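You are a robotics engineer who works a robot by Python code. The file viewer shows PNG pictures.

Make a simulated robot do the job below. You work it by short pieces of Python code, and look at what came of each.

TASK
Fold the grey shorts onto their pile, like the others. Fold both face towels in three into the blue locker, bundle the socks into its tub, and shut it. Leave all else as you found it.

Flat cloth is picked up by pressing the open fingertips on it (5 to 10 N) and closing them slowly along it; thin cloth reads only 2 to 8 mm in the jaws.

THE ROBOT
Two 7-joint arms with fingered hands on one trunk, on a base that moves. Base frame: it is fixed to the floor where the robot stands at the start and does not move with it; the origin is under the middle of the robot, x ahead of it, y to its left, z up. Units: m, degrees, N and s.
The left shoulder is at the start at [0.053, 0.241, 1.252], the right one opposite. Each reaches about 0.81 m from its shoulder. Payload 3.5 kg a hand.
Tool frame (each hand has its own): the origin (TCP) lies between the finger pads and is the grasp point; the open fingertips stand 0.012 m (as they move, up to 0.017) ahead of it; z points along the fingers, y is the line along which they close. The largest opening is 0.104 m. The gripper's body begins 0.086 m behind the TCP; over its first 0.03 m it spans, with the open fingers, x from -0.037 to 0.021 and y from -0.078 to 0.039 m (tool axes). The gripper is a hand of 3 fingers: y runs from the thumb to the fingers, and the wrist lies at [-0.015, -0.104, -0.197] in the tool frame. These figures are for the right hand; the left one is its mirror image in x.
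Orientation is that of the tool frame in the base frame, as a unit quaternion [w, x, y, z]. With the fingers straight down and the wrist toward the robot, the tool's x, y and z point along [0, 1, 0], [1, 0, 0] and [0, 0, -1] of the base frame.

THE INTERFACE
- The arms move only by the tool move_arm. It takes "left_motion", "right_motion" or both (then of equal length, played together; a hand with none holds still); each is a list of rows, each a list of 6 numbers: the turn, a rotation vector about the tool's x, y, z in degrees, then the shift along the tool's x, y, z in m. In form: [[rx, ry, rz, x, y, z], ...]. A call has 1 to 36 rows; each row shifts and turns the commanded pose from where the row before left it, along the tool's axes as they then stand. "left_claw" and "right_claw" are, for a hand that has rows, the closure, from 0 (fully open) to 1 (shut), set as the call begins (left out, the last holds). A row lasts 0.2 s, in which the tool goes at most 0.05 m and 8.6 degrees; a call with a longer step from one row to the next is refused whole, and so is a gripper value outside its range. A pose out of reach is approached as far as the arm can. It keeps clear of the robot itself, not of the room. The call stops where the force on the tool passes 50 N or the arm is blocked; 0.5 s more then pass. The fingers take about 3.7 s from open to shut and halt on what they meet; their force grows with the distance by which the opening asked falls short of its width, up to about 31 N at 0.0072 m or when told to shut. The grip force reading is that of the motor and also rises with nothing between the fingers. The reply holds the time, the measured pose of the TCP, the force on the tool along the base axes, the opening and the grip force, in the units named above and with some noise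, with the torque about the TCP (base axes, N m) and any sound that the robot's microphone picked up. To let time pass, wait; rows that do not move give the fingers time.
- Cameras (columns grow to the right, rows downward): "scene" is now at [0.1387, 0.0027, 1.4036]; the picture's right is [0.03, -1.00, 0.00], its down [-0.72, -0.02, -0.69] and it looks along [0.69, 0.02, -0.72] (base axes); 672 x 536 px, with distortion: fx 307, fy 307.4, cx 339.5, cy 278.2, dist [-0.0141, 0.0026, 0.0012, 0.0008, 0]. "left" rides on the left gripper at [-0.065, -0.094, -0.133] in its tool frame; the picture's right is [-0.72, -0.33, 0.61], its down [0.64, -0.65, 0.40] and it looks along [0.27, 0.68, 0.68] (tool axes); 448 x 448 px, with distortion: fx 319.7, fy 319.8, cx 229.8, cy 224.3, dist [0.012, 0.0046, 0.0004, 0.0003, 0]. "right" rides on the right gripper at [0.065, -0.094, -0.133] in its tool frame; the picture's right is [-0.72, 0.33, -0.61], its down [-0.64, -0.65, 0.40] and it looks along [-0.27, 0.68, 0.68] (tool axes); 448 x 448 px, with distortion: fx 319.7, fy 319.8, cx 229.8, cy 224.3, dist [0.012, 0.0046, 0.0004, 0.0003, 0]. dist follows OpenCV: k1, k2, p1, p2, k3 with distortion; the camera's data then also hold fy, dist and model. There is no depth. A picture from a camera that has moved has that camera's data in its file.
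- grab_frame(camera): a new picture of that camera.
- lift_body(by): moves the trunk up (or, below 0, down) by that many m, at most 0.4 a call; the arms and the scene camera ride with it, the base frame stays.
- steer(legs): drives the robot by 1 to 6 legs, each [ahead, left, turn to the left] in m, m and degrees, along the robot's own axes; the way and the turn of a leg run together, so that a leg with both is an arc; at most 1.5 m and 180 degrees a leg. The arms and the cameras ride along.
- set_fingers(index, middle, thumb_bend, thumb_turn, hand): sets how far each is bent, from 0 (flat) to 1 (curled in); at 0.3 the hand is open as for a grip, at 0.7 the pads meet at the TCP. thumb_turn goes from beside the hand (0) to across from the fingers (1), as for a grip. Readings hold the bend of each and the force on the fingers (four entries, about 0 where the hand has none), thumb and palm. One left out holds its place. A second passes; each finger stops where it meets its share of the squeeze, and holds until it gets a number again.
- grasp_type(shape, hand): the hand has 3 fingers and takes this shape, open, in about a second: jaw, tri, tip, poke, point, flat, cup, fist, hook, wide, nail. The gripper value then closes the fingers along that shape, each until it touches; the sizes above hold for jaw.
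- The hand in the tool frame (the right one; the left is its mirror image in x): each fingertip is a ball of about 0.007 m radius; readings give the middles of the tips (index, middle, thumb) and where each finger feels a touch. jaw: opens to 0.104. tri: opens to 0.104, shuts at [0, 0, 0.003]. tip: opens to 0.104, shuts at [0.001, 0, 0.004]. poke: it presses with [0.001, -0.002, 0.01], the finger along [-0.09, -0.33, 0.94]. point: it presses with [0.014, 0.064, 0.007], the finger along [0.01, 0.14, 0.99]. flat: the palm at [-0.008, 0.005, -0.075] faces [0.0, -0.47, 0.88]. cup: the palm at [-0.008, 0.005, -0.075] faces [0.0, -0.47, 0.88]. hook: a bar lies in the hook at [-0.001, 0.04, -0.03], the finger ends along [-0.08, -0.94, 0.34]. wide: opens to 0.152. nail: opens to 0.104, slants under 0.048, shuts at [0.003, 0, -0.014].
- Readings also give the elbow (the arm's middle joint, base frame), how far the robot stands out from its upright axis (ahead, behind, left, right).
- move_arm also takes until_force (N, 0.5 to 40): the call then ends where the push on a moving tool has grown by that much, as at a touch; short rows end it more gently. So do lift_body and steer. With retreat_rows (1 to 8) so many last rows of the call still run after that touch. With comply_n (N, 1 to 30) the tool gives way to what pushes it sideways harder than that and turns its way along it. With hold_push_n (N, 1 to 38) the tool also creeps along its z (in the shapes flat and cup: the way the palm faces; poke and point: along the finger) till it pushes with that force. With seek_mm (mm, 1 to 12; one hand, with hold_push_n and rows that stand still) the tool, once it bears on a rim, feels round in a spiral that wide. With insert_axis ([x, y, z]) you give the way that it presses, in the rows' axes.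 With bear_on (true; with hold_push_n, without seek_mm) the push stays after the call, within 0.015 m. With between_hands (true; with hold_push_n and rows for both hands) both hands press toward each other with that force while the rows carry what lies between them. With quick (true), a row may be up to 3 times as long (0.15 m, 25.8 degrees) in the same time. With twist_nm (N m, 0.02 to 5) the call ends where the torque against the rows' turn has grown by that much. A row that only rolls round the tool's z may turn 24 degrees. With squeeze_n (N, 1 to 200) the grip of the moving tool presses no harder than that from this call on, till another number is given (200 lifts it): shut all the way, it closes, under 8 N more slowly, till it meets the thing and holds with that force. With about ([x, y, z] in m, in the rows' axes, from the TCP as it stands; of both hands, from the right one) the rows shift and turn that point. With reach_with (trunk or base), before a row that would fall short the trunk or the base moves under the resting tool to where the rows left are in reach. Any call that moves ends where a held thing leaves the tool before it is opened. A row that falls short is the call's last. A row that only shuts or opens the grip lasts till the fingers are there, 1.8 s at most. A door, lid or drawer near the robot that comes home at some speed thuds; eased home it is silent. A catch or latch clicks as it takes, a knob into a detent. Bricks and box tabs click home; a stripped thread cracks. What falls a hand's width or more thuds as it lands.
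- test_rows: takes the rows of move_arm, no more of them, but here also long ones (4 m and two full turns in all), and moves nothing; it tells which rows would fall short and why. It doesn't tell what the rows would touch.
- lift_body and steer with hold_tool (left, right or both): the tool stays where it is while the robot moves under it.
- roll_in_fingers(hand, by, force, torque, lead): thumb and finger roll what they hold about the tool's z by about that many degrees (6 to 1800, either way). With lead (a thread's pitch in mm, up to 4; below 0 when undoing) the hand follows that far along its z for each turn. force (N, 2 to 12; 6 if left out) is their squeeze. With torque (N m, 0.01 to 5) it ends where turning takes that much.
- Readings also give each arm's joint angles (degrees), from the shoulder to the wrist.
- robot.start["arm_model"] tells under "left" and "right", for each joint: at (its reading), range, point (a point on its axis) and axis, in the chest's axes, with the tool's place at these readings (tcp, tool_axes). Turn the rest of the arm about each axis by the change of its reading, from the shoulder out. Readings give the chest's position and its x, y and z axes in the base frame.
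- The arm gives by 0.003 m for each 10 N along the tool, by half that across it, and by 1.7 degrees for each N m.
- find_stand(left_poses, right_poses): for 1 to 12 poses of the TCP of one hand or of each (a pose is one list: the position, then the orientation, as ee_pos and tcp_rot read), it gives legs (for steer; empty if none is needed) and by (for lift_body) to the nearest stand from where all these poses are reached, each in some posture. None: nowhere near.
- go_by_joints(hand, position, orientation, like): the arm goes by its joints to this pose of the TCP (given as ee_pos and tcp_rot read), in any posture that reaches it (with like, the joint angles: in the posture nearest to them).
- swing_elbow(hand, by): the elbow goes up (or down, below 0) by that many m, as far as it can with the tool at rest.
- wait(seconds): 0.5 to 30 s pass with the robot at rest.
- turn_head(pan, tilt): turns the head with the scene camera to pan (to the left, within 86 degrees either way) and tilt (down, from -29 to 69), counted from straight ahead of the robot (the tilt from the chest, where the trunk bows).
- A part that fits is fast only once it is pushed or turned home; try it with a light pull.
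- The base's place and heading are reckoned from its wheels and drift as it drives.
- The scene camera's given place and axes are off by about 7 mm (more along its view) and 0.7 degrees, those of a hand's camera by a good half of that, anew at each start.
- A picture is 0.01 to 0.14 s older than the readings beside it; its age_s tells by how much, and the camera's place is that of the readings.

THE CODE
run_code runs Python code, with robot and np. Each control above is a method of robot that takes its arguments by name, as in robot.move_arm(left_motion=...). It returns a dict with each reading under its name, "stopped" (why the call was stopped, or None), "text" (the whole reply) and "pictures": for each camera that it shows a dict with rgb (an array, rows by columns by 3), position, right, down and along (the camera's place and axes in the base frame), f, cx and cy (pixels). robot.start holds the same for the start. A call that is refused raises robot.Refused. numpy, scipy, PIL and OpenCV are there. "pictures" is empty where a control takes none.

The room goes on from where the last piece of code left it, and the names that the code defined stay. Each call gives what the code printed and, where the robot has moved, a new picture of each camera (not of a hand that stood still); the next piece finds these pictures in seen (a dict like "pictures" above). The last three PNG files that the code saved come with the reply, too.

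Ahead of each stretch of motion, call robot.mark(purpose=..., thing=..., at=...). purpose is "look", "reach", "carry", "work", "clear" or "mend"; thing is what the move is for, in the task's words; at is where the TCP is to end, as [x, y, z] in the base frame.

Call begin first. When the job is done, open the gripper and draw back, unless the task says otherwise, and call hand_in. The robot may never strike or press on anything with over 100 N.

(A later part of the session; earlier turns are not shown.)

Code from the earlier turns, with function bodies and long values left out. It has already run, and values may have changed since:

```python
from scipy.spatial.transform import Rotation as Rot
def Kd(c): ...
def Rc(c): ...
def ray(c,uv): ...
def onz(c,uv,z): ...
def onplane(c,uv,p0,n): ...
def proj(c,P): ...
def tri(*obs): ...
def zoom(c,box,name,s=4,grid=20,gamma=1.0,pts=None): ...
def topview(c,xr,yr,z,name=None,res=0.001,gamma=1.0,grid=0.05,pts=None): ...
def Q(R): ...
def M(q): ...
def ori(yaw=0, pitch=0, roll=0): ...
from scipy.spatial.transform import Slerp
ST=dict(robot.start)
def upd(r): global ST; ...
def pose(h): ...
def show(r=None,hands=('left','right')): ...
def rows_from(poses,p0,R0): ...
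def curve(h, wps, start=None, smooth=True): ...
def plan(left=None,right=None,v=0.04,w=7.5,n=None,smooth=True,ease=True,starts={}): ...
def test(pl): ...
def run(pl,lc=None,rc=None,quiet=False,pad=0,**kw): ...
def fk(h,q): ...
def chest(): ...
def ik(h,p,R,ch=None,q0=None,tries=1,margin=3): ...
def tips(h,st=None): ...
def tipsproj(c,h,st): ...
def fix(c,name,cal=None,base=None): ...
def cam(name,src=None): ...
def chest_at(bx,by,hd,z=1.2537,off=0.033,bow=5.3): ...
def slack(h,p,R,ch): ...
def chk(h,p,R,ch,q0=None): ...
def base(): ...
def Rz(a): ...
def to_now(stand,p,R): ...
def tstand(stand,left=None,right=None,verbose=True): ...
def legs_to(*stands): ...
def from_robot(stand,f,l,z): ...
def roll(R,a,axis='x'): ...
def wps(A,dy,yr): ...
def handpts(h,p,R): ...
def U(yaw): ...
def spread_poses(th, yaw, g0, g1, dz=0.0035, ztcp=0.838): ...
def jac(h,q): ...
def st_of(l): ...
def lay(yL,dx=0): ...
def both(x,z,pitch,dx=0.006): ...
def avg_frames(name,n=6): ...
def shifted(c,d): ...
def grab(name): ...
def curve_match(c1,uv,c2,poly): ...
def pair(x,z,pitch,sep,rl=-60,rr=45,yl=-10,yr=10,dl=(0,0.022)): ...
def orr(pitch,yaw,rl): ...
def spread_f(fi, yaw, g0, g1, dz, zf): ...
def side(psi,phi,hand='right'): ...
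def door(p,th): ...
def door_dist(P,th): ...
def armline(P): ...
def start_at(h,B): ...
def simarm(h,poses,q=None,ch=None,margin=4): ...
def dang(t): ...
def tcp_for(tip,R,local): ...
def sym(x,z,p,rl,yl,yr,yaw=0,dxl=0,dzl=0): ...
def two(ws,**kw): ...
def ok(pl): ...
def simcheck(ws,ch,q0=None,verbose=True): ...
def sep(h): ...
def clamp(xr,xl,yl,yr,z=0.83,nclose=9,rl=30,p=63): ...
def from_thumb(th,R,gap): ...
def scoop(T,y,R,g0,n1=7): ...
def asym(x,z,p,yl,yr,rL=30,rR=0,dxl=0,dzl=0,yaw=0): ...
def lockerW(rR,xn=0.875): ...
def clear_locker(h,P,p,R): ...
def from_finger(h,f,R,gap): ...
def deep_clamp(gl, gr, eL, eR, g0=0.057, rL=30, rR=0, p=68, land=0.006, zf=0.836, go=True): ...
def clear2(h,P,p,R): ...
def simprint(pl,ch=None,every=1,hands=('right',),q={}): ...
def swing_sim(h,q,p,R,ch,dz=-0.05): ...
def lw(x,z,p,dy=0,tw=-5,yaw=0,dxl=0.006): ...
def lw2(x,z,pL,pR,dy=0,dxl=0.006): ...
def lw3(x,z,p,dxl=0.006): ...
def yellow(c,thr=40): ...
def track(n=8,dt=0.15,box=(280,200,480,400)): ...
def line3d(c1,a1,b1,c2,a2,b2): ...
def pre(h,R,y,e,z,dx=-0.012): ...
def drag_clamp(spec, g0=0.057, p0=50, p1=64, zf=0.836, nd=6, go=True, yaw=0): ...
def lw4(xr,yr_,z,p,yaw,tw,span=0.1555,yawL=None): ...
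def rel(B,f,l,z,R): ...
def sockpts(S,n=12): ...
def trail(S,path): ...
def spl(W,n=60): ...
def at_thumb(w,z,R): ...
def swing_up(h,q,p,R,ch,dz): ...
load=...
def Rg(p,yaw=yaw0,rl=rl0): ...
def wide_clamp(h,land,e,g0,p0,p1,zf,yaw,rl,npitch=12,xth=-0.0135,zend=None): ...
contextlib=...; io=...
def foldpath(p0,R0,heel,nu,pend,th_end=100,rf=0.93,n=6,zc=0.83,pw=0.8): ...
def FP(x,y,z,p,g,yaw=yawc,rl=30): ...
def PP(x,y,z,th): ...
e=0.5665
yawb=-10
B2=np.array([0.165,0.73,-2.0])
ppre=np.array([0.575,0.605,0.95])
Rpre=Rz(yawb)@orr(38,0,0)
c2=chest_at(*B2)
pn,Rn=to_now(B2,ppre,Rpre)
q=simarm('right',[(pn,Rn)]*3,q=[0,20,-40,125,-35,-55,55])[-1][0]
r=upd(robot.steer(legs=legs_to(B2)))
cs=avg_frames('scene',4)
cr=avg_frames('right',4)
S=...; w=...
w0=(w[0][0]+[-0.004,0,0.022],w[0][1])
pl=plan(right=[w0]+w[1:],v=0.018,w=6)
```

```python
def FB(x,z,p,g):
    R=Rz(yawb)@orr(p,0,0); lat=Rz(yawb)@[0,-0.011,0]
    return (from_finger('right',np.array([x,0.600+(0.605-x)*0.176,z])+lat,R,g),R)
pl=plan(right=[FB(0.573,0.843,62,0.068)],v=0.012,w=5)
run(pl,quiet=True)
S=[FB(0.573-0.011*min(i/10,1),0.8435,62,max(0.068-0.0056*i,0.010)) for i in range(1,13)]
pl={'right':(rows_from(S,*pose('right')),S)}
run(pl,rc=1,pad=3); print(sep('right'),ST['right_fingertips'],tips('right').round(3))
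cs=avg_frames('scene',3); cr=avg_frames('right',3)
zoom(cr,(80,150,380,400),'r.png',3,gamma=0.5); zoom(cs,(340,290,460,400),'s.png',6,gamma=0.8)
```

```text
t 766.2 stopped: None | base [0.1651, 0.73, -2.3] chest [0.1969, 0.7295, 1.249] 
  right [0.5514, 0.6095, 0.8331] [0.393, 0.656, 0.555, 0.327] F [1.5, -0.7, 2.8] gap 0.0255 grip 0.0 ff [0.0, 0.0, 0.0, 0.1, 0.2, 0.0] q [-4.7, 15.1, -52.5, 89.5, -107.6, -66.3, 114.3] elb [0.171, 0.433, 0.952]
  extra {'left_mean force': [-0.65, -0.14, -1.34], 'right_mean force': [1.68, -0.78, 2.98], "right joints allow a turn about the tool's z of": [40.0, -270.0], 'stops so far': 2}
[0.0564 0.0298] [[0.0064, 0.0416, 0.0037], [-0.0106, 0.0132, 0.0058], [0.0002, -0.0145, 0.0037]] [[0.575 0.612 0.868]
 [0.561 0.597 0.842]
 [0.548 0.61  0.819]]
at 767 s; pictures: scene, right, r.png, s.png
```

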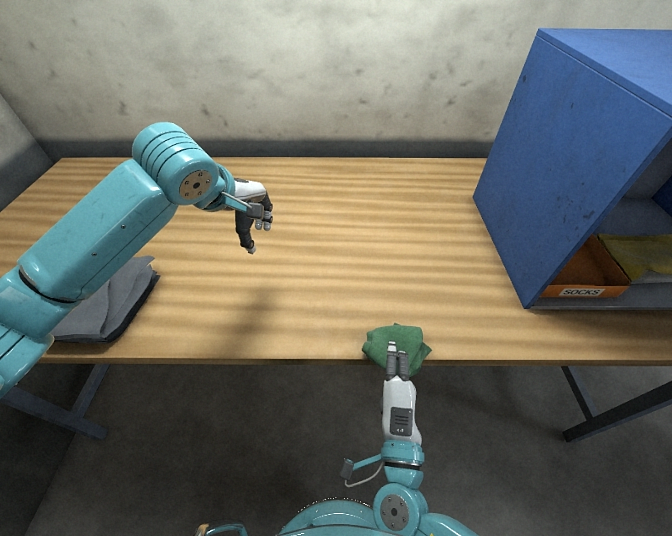

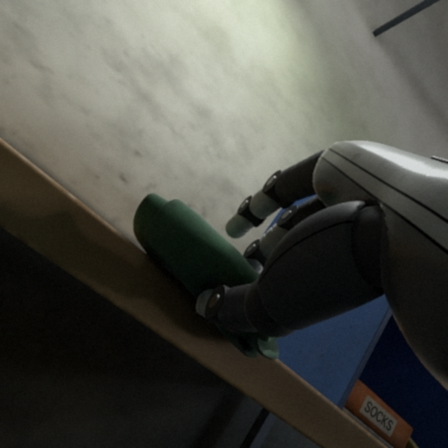

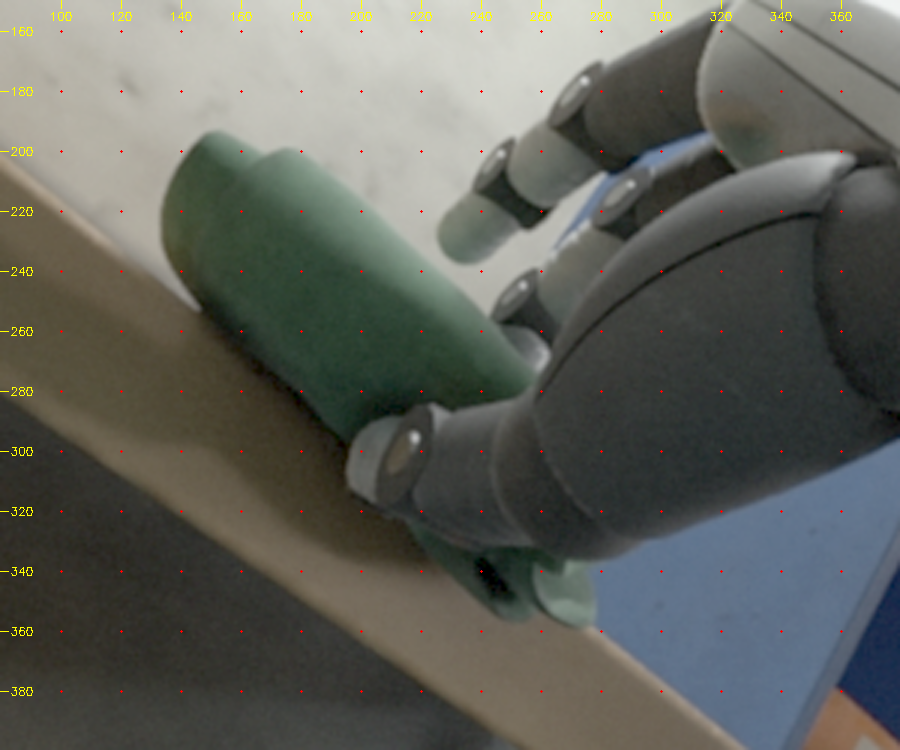

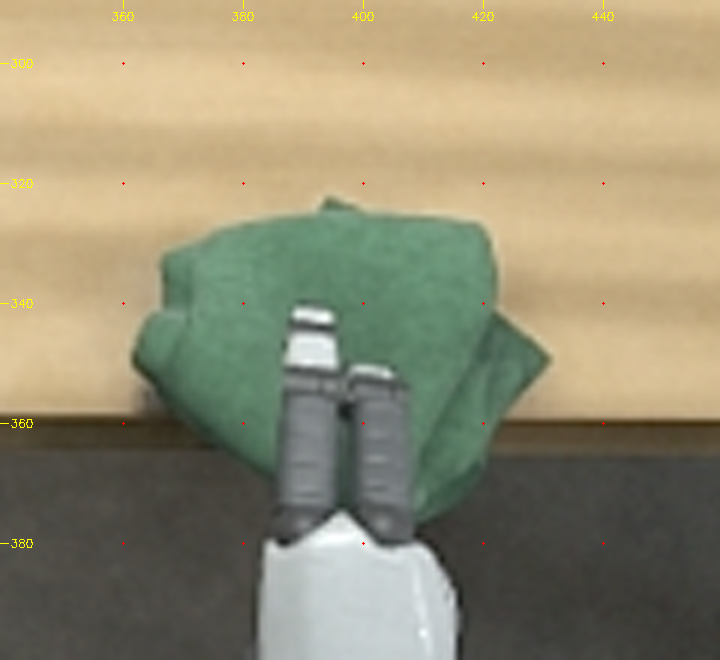

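```python
print(ST['right_bend'])
r=upd(robot.set_fingers(index=0.645,hand='right')); print(ST['right_bend'],ST['right_fingertips'],ST['right_grip_force'])
r=upd(robot.move_arm(right_motion=[[0]*6]*5,right_claw=1)); show(r,hands=('right',)); print(sep('right'),ST['right_fingertips'],ST['right_bend'])
cr=avg_frames('right',3); zoom(cr,(80,150,380,400),'r.png',3,gamma=0.5)
```

```text
[0.44, 0.63, 0.66, 1.0]
[0.61, 0.62, 0.69, 1.0] [[0.007, 0.0175, 0.0045], [-0.0114, 0.0149, 0.0057], [-0.0002, -0.0119, 0.0039]] 0.2
t 768.8 stopped: None | base [0.1651, 0.73, -2.3] chest [0.1968, 0.7294, 1.2491] 
  right [0.5519, 0.609, 0.8344] [0.394, 0.656, 0.553, 0.328] F [2.2, -1.3, 5.7] gap 0.0014 grip 31.2 ff [0.0, 0.1, 0.0, 0.0, 0.0, 0.1] q [-4.7, 15.1, -52.5, 89.6, -107.7, -66.4, 114.3] elb [0.171, 0.433, 0.952]
  extra {'left_mean force': [-0.62, -0.1, -1.42], 'right_mean force': [1.7, -0.5, 4.33], "right joints allow a turn about the tool's z of": [40.0, -270.0], 'stops so far': 2}
[0.0234 0.0266] [[0.0068, 0.0131, 0.0051], [-0.0085, 0.0157, 0.0058], [0.0002, -0.0093, 0.0034]] [0.64, 0.62, 0.7, 1.0]
at 769 s; pictures: scene, right, r.png
```

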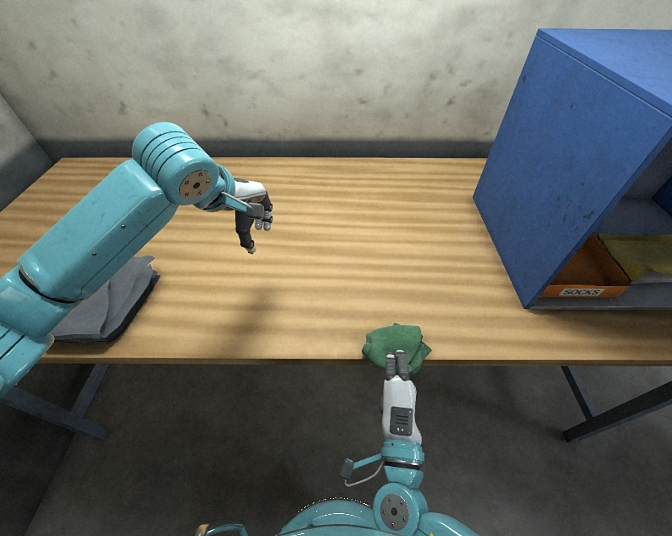

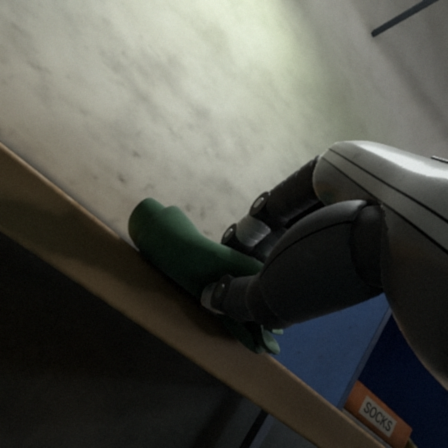

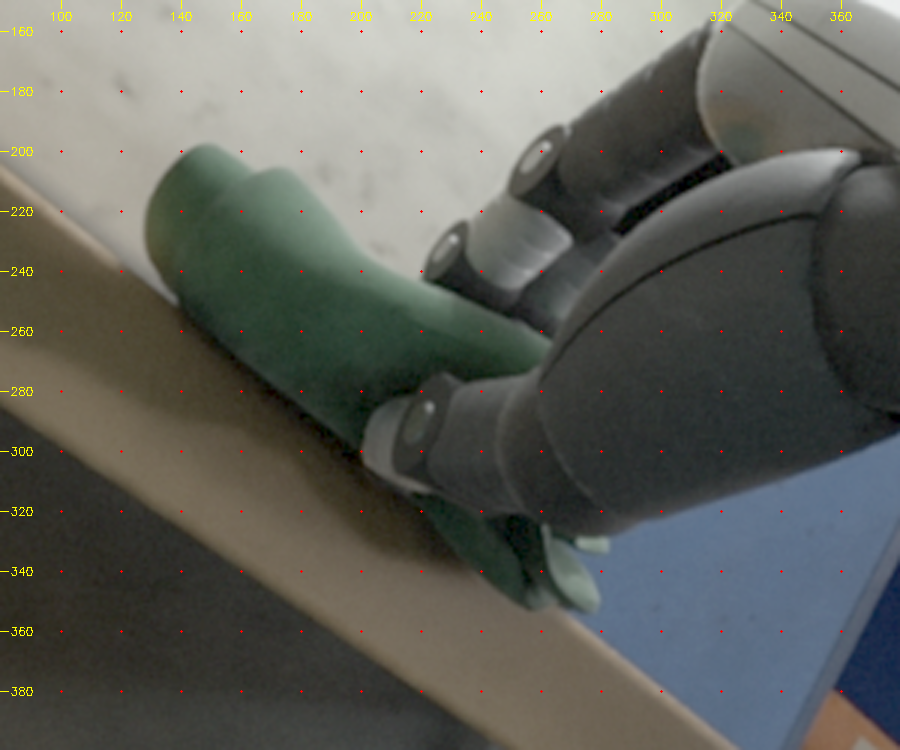

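```python
B=base()
robot.mark(purpose='carry',thing='sock bundle',at=[0.82,0.19,0.87])
park=rel(B,0.40,0.28,0.93,orr(35,0,0)); pL,RL=pose('left')
WR=[(np.array([0.558,0.608,0.875]),Rz(yawb)@orr(60,0,0)),(np.array([0.57,0.607,0.955]),Rz(-6)@orr(52,0,0))]
WL=[(pL+(park[0]-pL)*0.4,Slerp([0,1],Rot.from_matrix([RL,park[1]]))(0.4).as_matrix()),park]
print(slack('right',*WR[-1],chest()),slack('left',*park,chest()),park[0])
pl=plan(left=WL,right=WR,v=0.025,w=5)
if ok(pl):
    run(pl,pad=1); print(sep('right'))
    cs=avg_frames('scene',3); cr=avg_frames('right',3)
    zoom(cr,(50,150,380,448),'r.png',3,gamma=0.5)
```

```text
0.31675260592988347 0.2684900527458873 [0.576  0.9937 0.93  ]
11 rows: every row is in reach
t 772.8 stopped: None | base [0.1651, 0.73, -2.3] chest [0.1971, 0.7295, 1.2487] 
  left [0.5763, 0.9942, 0.9299] [0.218, 0.688, 0.66, 0.207] F [-0.3, -0.3, -0.7] gap 0.0462 grip 0.2 ff [0.1, 0.1, 0.1, 0.0, 0.1, 0.1] q [-8.3, 66.6, -34.7, 136.7, -38.5, -55.1, 92.0] elb [0.227, 1.24, 1.11]
  right [0.5708, 0.6074, 0.9533] [0.323, 0.669, 0.602, 0.293] F [1.3, -0.7, 0.8] gap 0.0014 grip 30.7 ff [0.0, 0.0, 0.0, 0.1, 0.0, 0.0] q [-8.1, 17.8, -44.5, 125.6, -75.3, -53.2, 72.3] elb [0.156, 0.417, 0.957]
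  extra {"left joints allow a turn about the tool's z of": [60.0, -110.0], "right joints allow a turn about the tool's z of": [20.0, -300.0], 'stops so far': 2}
[0.0237 0.0266]
at 774 s; pictures: scene, right, left, r.png
```

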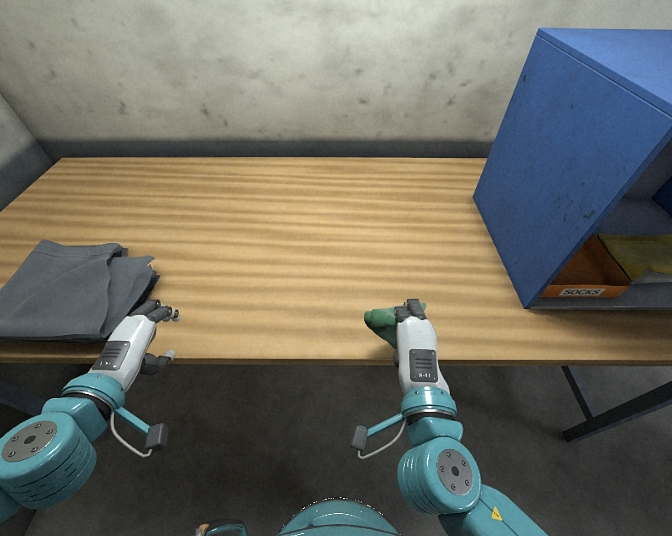

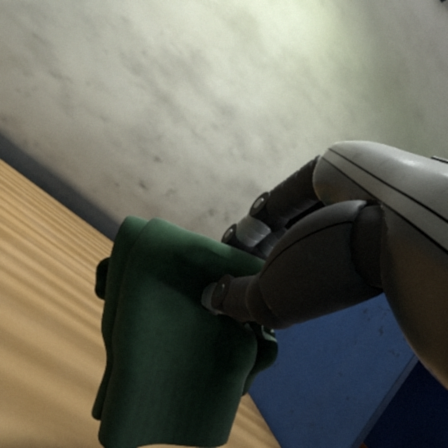

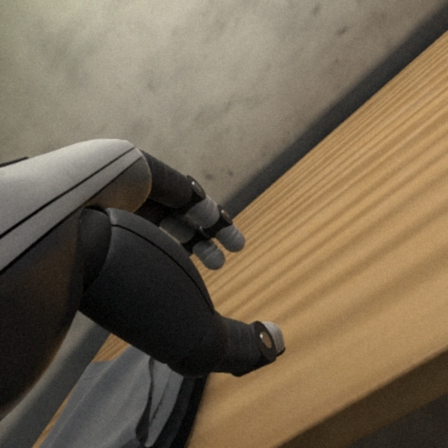

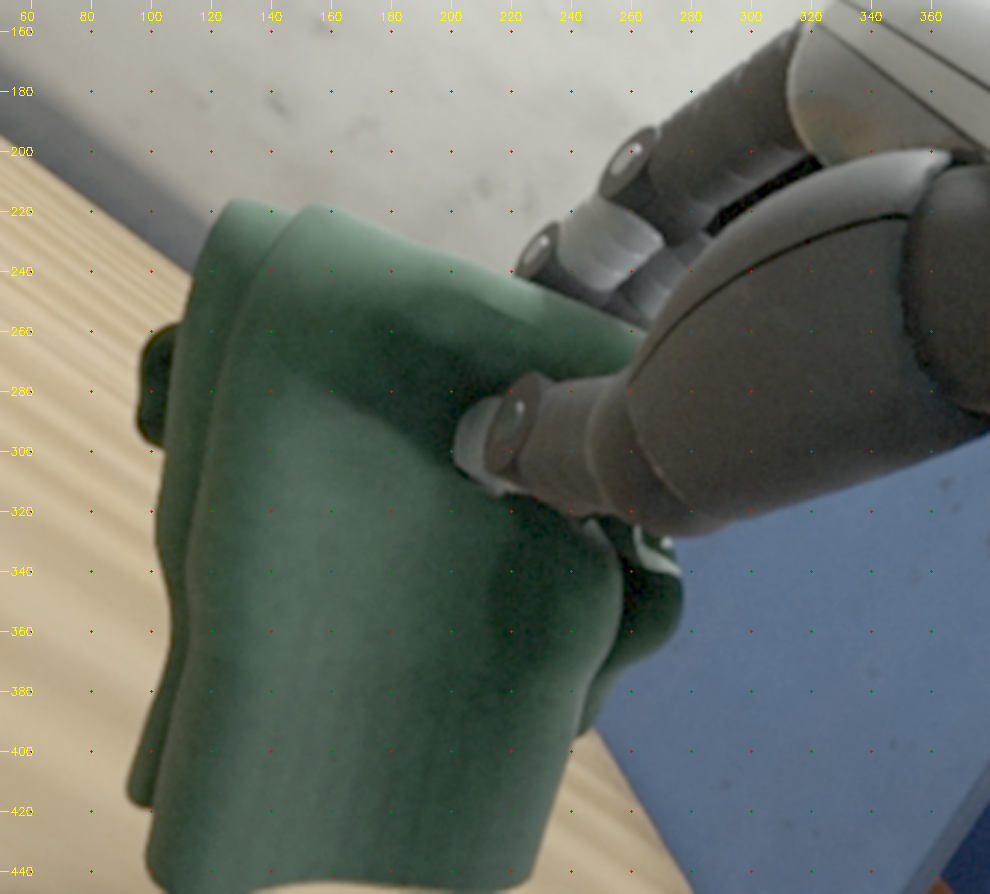

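```python
r=upd(robot.steer(legs=legs_to((0.15,0.32,-3)))); show(r); print(sep('right'))
cs=avg_frames('scene',5); cr=avg_frames('right',3)
zoom(cs,(260,140,600,340),'s.png',3,gamma=0.6)
topview(cs,(0.6,1.0),(-0.3,0.35),0.873,'t.png',gamma=0.6)
```

```text
t 776.7 stopped: None | base [0.15, 0.3328, -3.1] chest [0.1815, 0.3294, 1.2487] 
  left [0.5652, 0.5874, 0.9298] [0.219, 0.694, 0.654, 0.205] F [-0.7, 0.0, -0.7] gap 0.0462 grip 0.1 ff [0.1, 0.1, 0.1, 0.0, 0.0, 0.0] q [-8.3, 66.5, -34.7, 136.7, -38.5, -55.1, 91.9] elb [0.22, 0.839, 1.11]
  right [0.5533, 0.2018, 0.9533] [0.326, 0.674, 0.596, 0.29] F [1.3, -0.9, 1.3] gap 0.0014 grip 31.1 ff [0.0, 0.0, 0.1, 0.1, 0.1, 0.0] q [-8.1, 17.6, -44.6, 125.5, -75.3, -53.3, 72.2] elb [0.136, 0.019, 0.957]
  extra {'stops so far': 2}
[0.0237 0.0266]
at 778 s; pictures: scene, right, left, s.png, t.png
```

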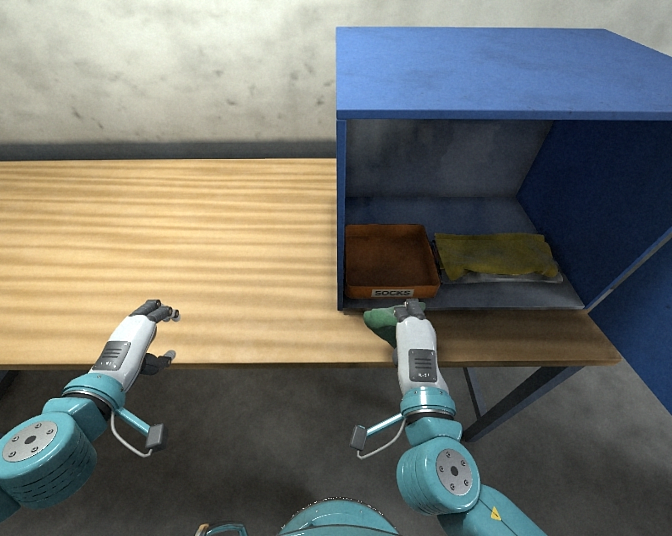

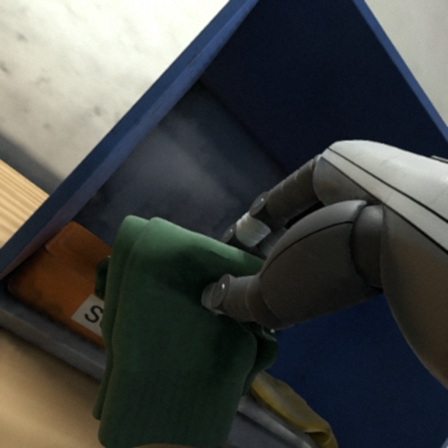

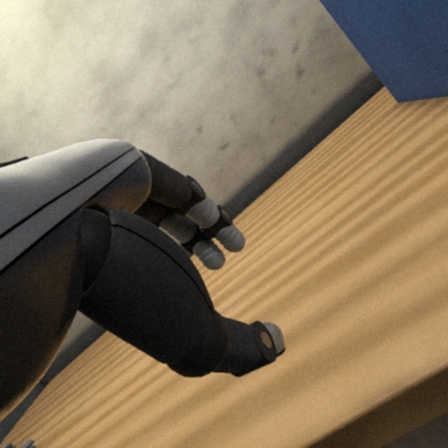

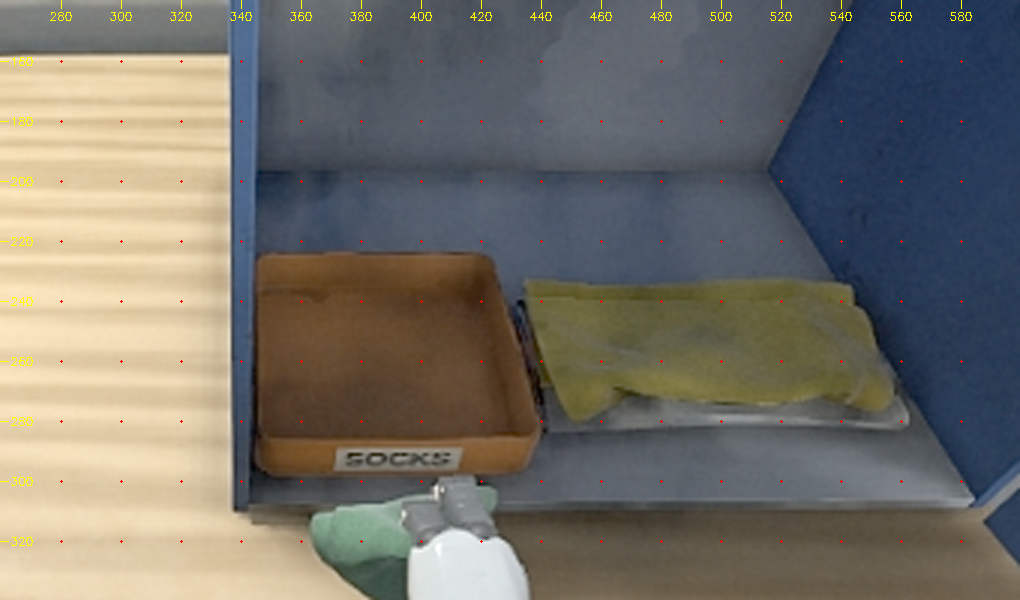

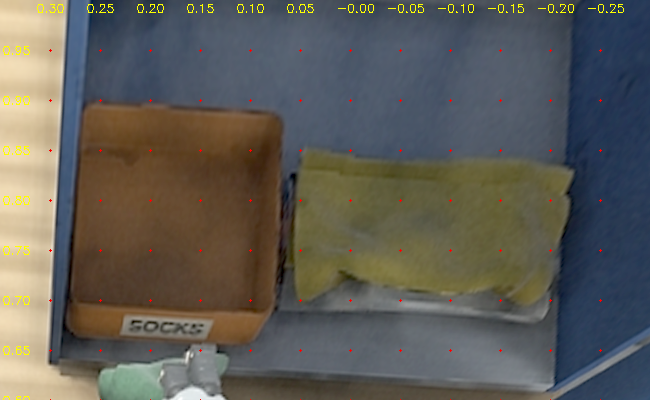

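```python
def RB(p,yaw=2): return Rz(yaw)@orr(p,0,0)
W=[(np.array([0.64,0.185,0.985]),RB(52,-3)),(np.array([0.76,0.169,0.985]),RB(50,1)),(np.array([0.826,0.168,0.955]),RB(48)),(np.array([0.824,0.168,0.918]),RB(46)),(np.array([0.802,0.168,0.890]),RB(43)),(np.array([0.782,0.168,0.874]),RB(40))]
print([round(slack('right',*x,chest()),3) for x in W])
pl=plan(right=W,v=0.022,w=5); _=simprint(pl,every=3)
if ok(pl):
    run(pl,pad=2); print(sep('right'),tips('right').round(3))
    cs=avg_frames('scene',4); cr=avg_frames('right',5)
    zoom(cs,(320,190,480,330),'s.png',5,gamma=0.55); zoom(cr,(0,150,380,448),'r.png',2,gamma=0.45)
```

```text
[np.float64(0.335), np.float64(0.419), np.float64(0.488), np.float64(0.503), np.float64(0.497), np.float64(0.487)]
right 0 [0.563 0.2   0.958] elb [0.143 0.018 0.956] wr [0.343 0.21  0.998] clr [0.313 9.    9.   ] [ -7.  18. -44. 126. -73. -53.  71.]
right 3 [0.622 0.188 0.983] elb [0.198 0.008 0.955] wr [0.401 0.188 1.022] clr [0.297 9.    9.   ] [  4.  19. -39. 124. -57. -50.  63.]
right 6 [0.686 0.177 0.985] elb [ 0.252 -0.     0.964] wr [0.466 0.168 1.027] clr [0.283 0.415 0.122] [ 14.  20. -37. 114. -46. -46.  62.]
right 9 [0.75  0.169 0.985] elb [ 0.303 -0.001  0.981] wr [0.532 0.152 1.031] clr [0.276 0.379 0.131] [ 25.  19. -36. 102. -38. -40.  61.]
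right 12 [0.813 0.168 0.97 ] elb [0.349 0.019 0.999] wr [0.596 0.147 1.022] clr [0.29  0.377 0.072] [ 35.  15. -36.  84. -37. -32.  64.]
right 15 [0.822 0.168 0.911] elb [0.35  0.04  0.995] wr [0.609 0.145 0.975] clr [0.311 0.376 0.073] [ 34.  11. -34.  72. -44. -24.  69.]
right 18 [0.782 0.168 0.874] elb [0.325 0.024 0.984] wr [0.576 0.146 0.958] clr [0.298 0.377 0.132] [ 29.  14. -37.  78. -38. -29.  66.]
19 rows: every row is in reach
t 782.3 stopped: None | base [0.15, 0.3325, -3.1] chest [0.1816, 0.3292, 1.2485] 
  right [0.7815, 0.1681, 0.8743] [0.237, 0.653, 0.676, 0.245] F [1.4, -0.8, 1.7] gap 0.0011 grip 30.6 ff [0.1, 0.0, 0.0, 0.0, 0.1, 0.0] q [28.9, 13.9, -36.7, 78.4, -37.3, -29.2, 64.8] elb [0.324, 0.025, 0.983]
  extra {'left_mean force': [-0.75, -0.04, -0.61], 'right_mean force': [1.2, -0.73, 1.85], "right joints allow a turn about the tool's z of": [50.0, -320.0], 'stops so far': 2}
[0.0226 0.0246] [[0.794 0.176 0.877]
 [0.796 0.16  0.878]
 [0.777 0.168 0.866]]
at 782 s; pictures: scene, right, s.png, r.png
```

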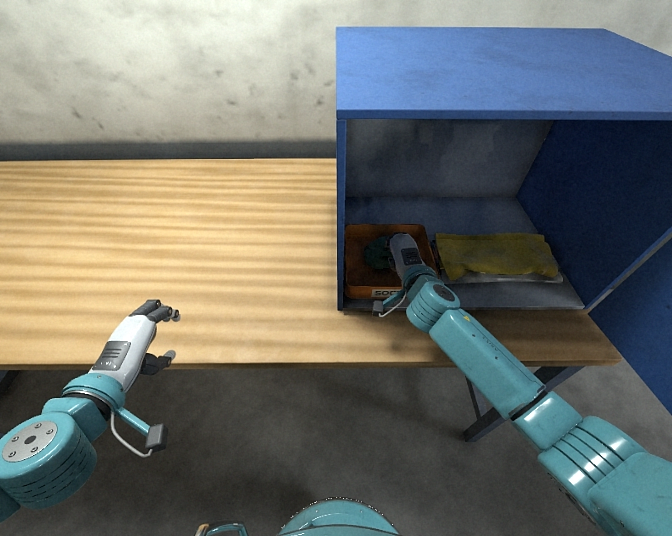

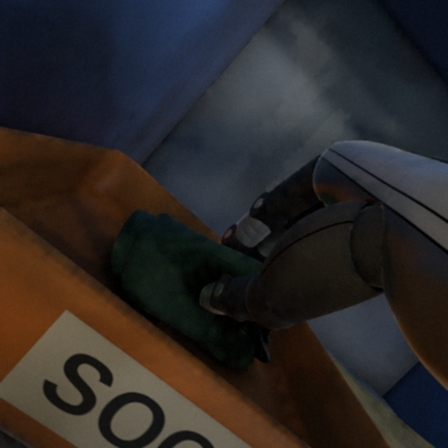

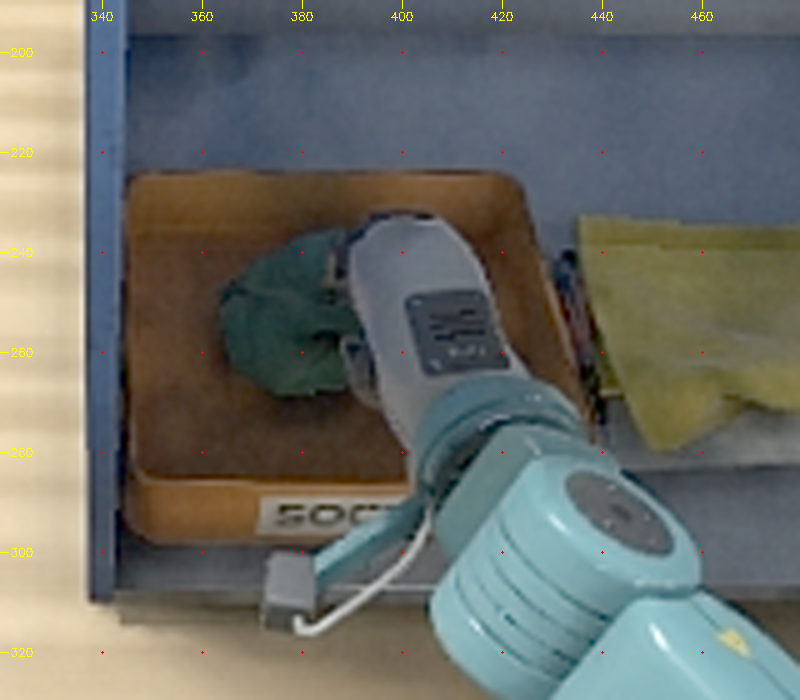

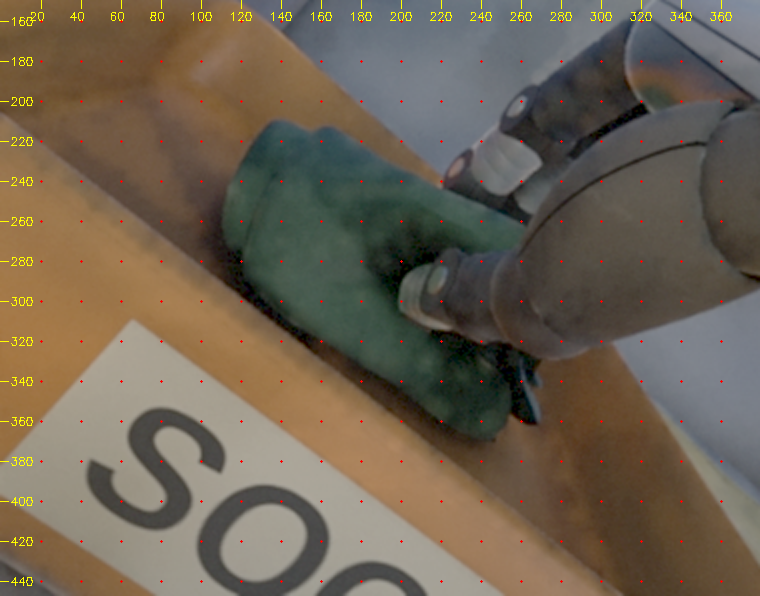

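```python
robot.mark(purpose='clear',thing='sock bundle',at=[0.74,0.168,0.94])
pl=plan(right=[(np.array([0.777,0.168,0.877]),RB(33))],n=8,ease=False)
run(pl,rc=0.5,quiet=True)
pl=plan(right=[(np.array([0.762,0.168,0.885]),RB(22)),(np.array([0.752,0.166,0.915]),RB(20)),(np.array([0.72,0.13,0.95]),RB(25))],v=0.012,w=4)
if ok(pl):
    run(pl,pad=1)
    cs=avg_frames('scene',6); cr=avg_frames('right',8)
    zoom(cs,(320,190,580,330),'s.png',4,gamma=0.55); zoom(cr,(0,150,448,448),'r.png',2,gamma=0.45)
```

```text
12 rows: every row is in reach
t 787.0 stopped: None | base [0.1499, 0.3325, -3.1] chest [0.1816, 0.3291, 1.2481] 
  right [0.72, 0.1304, 0.9503] [0.152, 0.676, 0.705, 0.154] F [0.7, -0.5, 0.9] gap 0.0524 grip 0.1 ff [0.0, 0.1, 0.0, 0.1, 0.0, 0.1] q [35.1, 32.0, -41.5, 107.5, 2.1, -59.8, 46.6] elb [0.331, -0.064, 1.026]
  extra {"right joints allow a turn about the tool's z of": [190.0, -220.0], 'stops so far': 2}
at 787 s; pictures: scene, right, s.png, r.png
```

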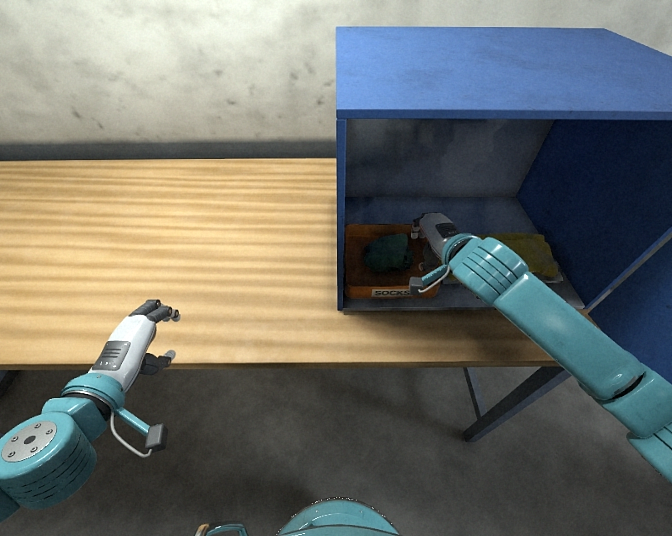

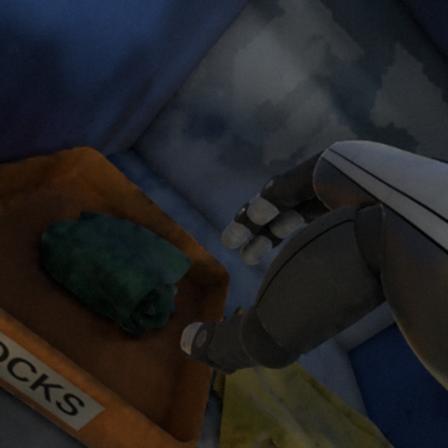

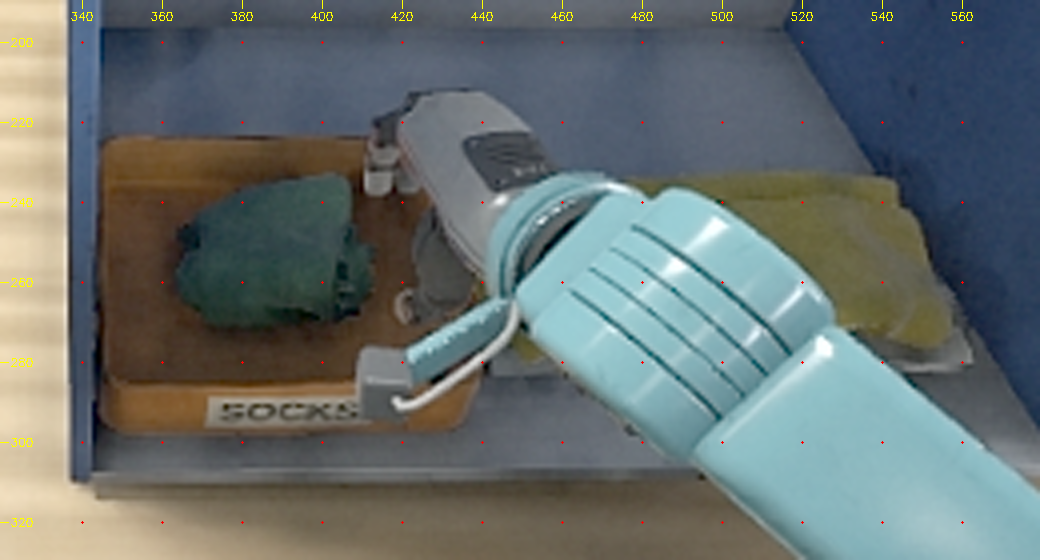

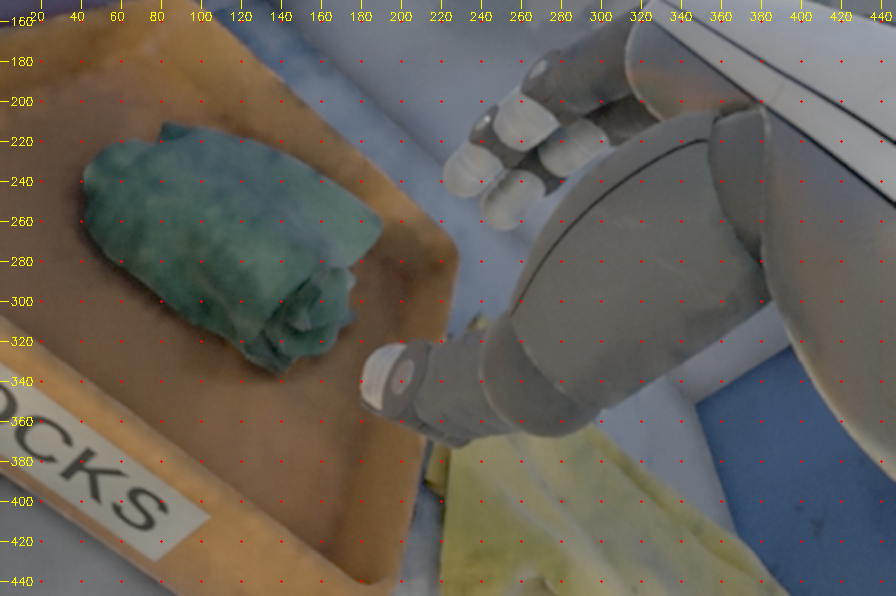

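```python
robot.mark(purpose='reach',thing='yellow face towel',at=[0.68,0.0,0.92])
pl=plan(right=[(np.array([0.69,0.05,0.95]),RB(24,-2)),(np.array([0.665,-0.03,0.945]),RB(22,-6))],v=0.025,w=4)
_=simprint(pl,every=3)
if ok(pl):
    run(pl,rc=0.6,pad=1)
    cs=avg_frames('scene',8); cr=avg_frames('right',12)
    zoom(cs,(400,200,600,330),'s.png',5,gamma=0.55); zoom(cr,(0,150,448,448),'r.png',3,gamma=0.5)
```

```text
right 0 [0.715 0.119 0.95 ] elb [ 0.324 -0.072  1.027] wr [0.538 0.099 1.086] clr [0.203 0.329 0.18 ] [ 34.  34. -41. 109.   3. -60.  47.]
right 3 [0.69  0.051 0.95 ] elb [ 0.287 -0.116  1.045] wr [0.514 0.042 1.088] clr [0.164 0.261 0.249] [ 28.  44. -35. 114.   7. -58.  50.]
right 6 [ 0.668 -0.018  0.946] elb [ 0.252 -0.154  1.075] wr [ 0.496 -0.017  1.089] clr [0.13  0.193 0.319] [ 22.  55. -29. 115.  12. -53.  52.]
right 7 [ 0.665 -0.03   0.945] elb [ 0.247 -0.159  1.08 ] wr [ 0.494 -0.027  1.089] clr [0.126 0.181 0.33 ] [ 21.  56. -28. 115.  13. -52.  53.]
8 rows: every row is in reach
t 789.0 stopped: None | base [0.1499, 0.3325, -3.1] chest [0.1815, 0.3292, 1.249] 
  right [0.6647, -0.0299, 0.9443] [0.139, 0.73, 0.656, 0.129] F [0.5, -0.6, 0.6] gap 0.042 grip 0.0 ff [0.0, 0.0, 0.0, 0.0, 0.0, 0.0] q [20.5, 56.1, -28.2, 114.4, 13.3, -51.5, 52.9] elb [0.246, -0.158, 1.08]
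  extra {"right joints allow a turn about the tool's z of": [220.0, -40.0], 'stops so far': 2}
at 789 s; pictures: scene, right, s.png, r.png
```

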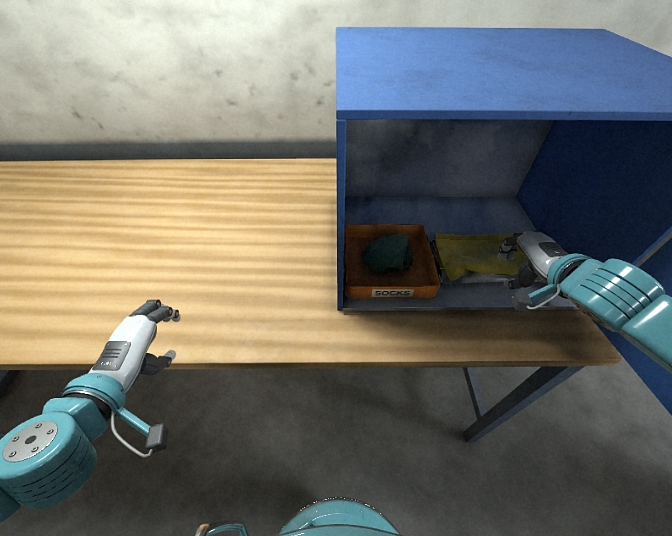

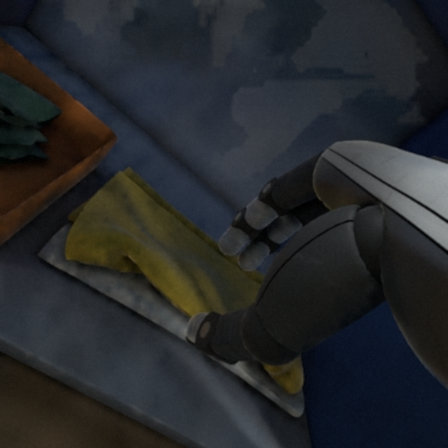

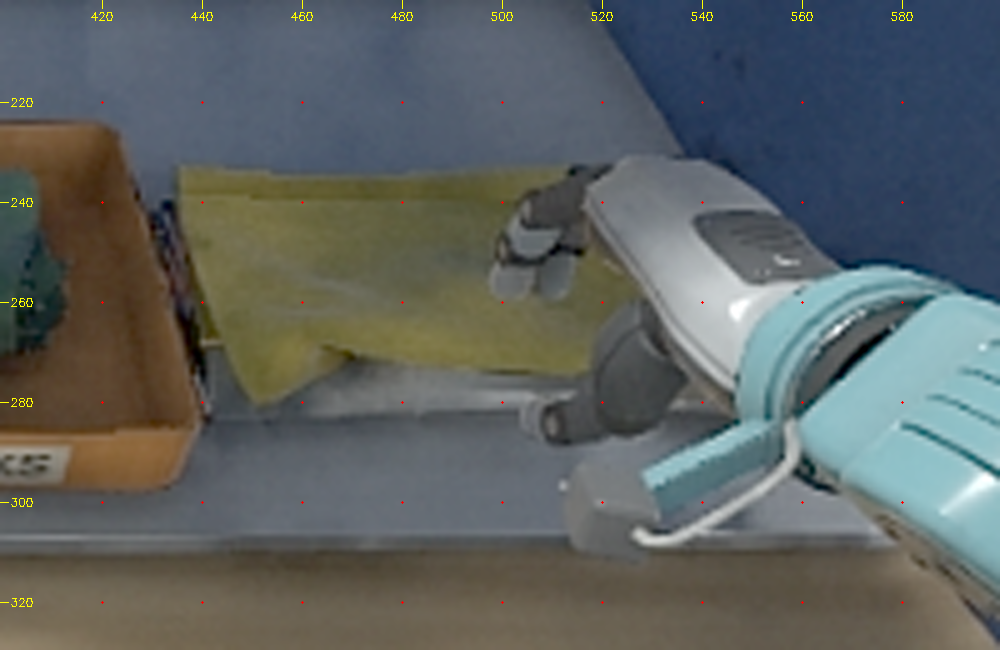

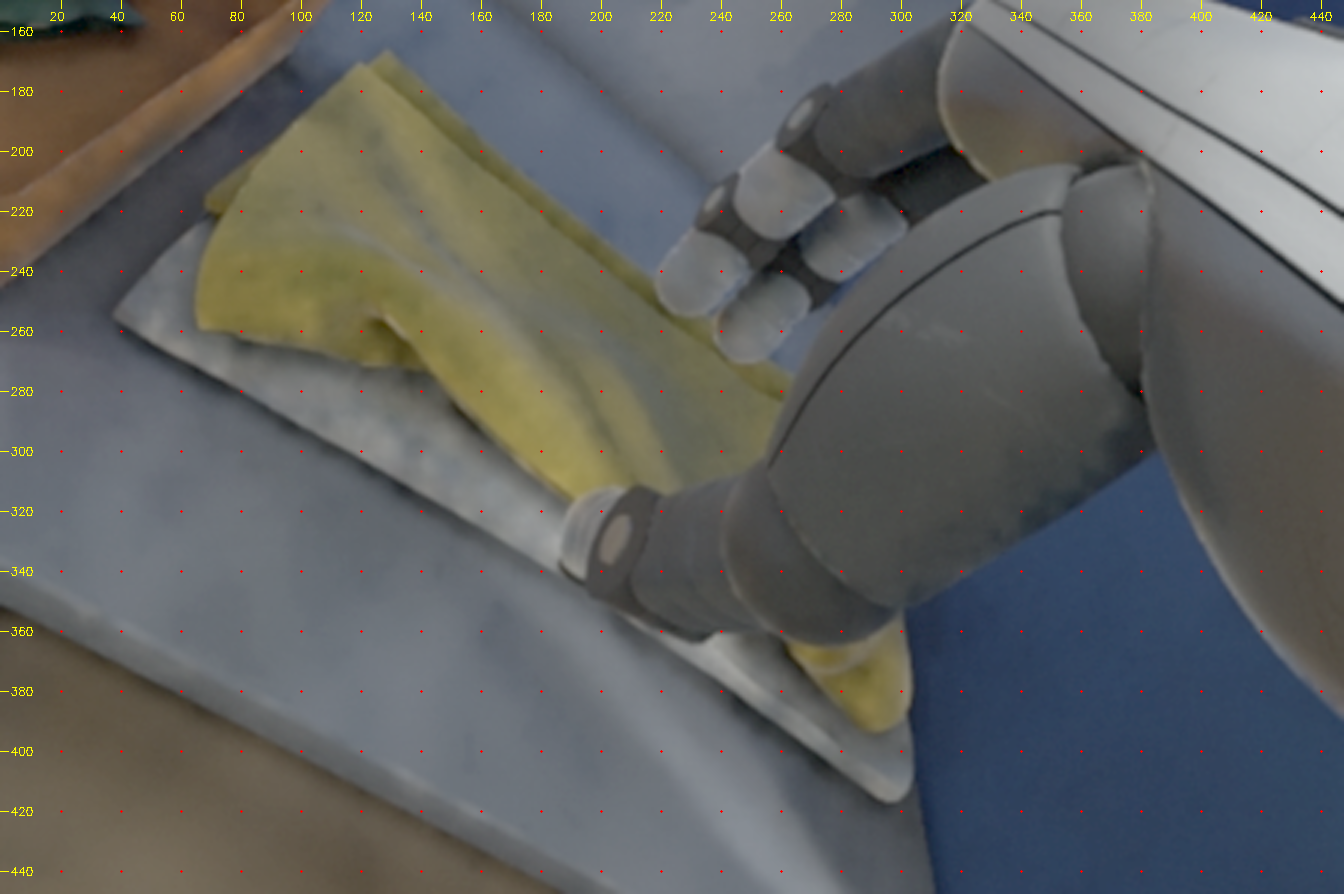

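```python
print('lip',tri((cs,(466,269)),(cr,(126,256))))
print('yellow corner',tri((cs,(451,280)),(cr,(67,259))),'far corner',tri((cs,(435.5,233)),(cr,(129,167))),'white corner',tri((cs,(441,283.5)),(cr,(38,254))))
print('bump top',tri((cs,(460,262)),(cr,(120,232))))
```

```text
lip (array([0.7347, 0.003 , 0.8653]), [[-0.1, 0.2], [0.6, -0.3]])
yellow corner (array([0.7207, 0.0362, 0.8451]), [[-0.1, 0.3], [0.7, -0.5]]) far corner (array([0.859 , 0.0401, 0.8655]), [[-0.0, 0.0], [0.1, -0.0]]) white corner (array([0.7251, 0.054 , 0.8294]), [[0.0, -0.1], [-0.2, 0.1]])
bump top (array([0.7478, 0.0162, 0.8732]), [[-0.6, 0.8], [2.8, -1.1]])
at 789 s; pictures: none, as the robot has not moved
```

```python
Rpat=RB(14,-8); tg=np.array([0.752,0.010,0.885])
robot.mark(purpose='work',thing='yellow face towel',at=[0.748,0.01,0.858])
pl=plan(right=[(np.array([0.73,0.0,0.92]),RB(16,-8)),(tg,Rpat)],v=0.02,w=4); _=simprint(pl,every=5)
if ok(pl):
    run(pl,rc=0.9,quiet=True)
    pl=plan(right=[(np.array([0.744,0.010,0.853]),Rpat)],n=7,ease=False)
    r=run(pl,until_force=3); print(tips('right').round(3))
    p,R=pose('right')
    pl=plan(right=[(p+[0,0,0.03],R),(np.array([0.675,-0.03,0.94]),RB(24,-8))],v=0.022,w=4)
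    run(pl,pad=1)
    cs=avg_frames('scene',8); cr=avg_frames('right',12)
    zoom(cs,(400,200,600,330),'s.png',5,gamma=0.55); zoom(cr,(0,150,448,448),'r.png',3,gamma=0.5)
```

```text
right 0 [ 0.672 -0.026  0.944] elb [ 0.255 -0.153  1.077] wr [ 0.503 -0.024  1.09 ] clr [0.13  0.184 0.327] [ 23.  54. -29. 113.  14. -53.  52.]
right 5 [0.741 0.005 0.908] elb [ 0.33  -0.096  1.053] wr [0.588 0.011 1.071] clr [0.178 0.215 0.296] [ 38.  39. -37.  92.  16. -56.  43.]
right 7 [0.752 0.01  0.885] elb [ 0.34  -0.082  1.048] wr [0.602 0.016 1.051] clr [0.191 0.22  0.29 ] [ 39.  36. -39.  86.  15. -53.  42.]
8 rows: every row is in reach
t 792.8 stopped: stopped in row 6 (right hand): the force on the tool changed by as much as was asked; the commanded pose now lies on the row's line, as far along as the tool got | base [0.1499, 0.3325, -3.1] chest [0.1814, 0.3293, 1.2486] 
  right [0.7462, 0.0097, 0.866] [0.094, 0.749, 0.651, 0.079] F [0.6, -0.8, 2.8] gap 0.0112 grip 0.1 ff [0.0, 0.0, 0.0, 0.1, 0.0, 0.0] q [37.7, 35.7, -39.6, 85.0, 13.2, -50.8, 44.1] elb [0.334, -0.081, 1.042]
  extra {"right joints allow a turn about the tool's z of": [110.0, -90.0], 'stops so far': 2, 'stopped in row 6 (right hand)': "the force on the tool changed by as much as was asked; the commanded pose now lies on the row's line, as far along as the tool got"}
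[[ 0.759  0.013  0.865]
 [ 0.757 -0.003  0.865]
 [ 0.734  0.012  0.86 ]]
t 794.6 stopped: None | base [0.1499, 0.3325, -3.1] chest [0.1816, 0.3292, 1.2485] 
  right [0.6757, -0.0292, 0.9392] [0.154, 0.739, 0.642, 0.137] F [0.6, -1.0, 0.9] gap 0.0092 grip 0.1 ff [0.0, 0.0, 0.0, 0.0, 0.0, 0.0] q [20.7, 52.7, -28.2, 112.4, 8.5, -51.7, 54.2] elb [0.251, -0.147, 1.066]
  extra {"right joints allow a turn about the tool's z of": [220.0, -40.0], 'stops so far': 2}
at 795 s; pictures: scene, right, s.png, r.png
```

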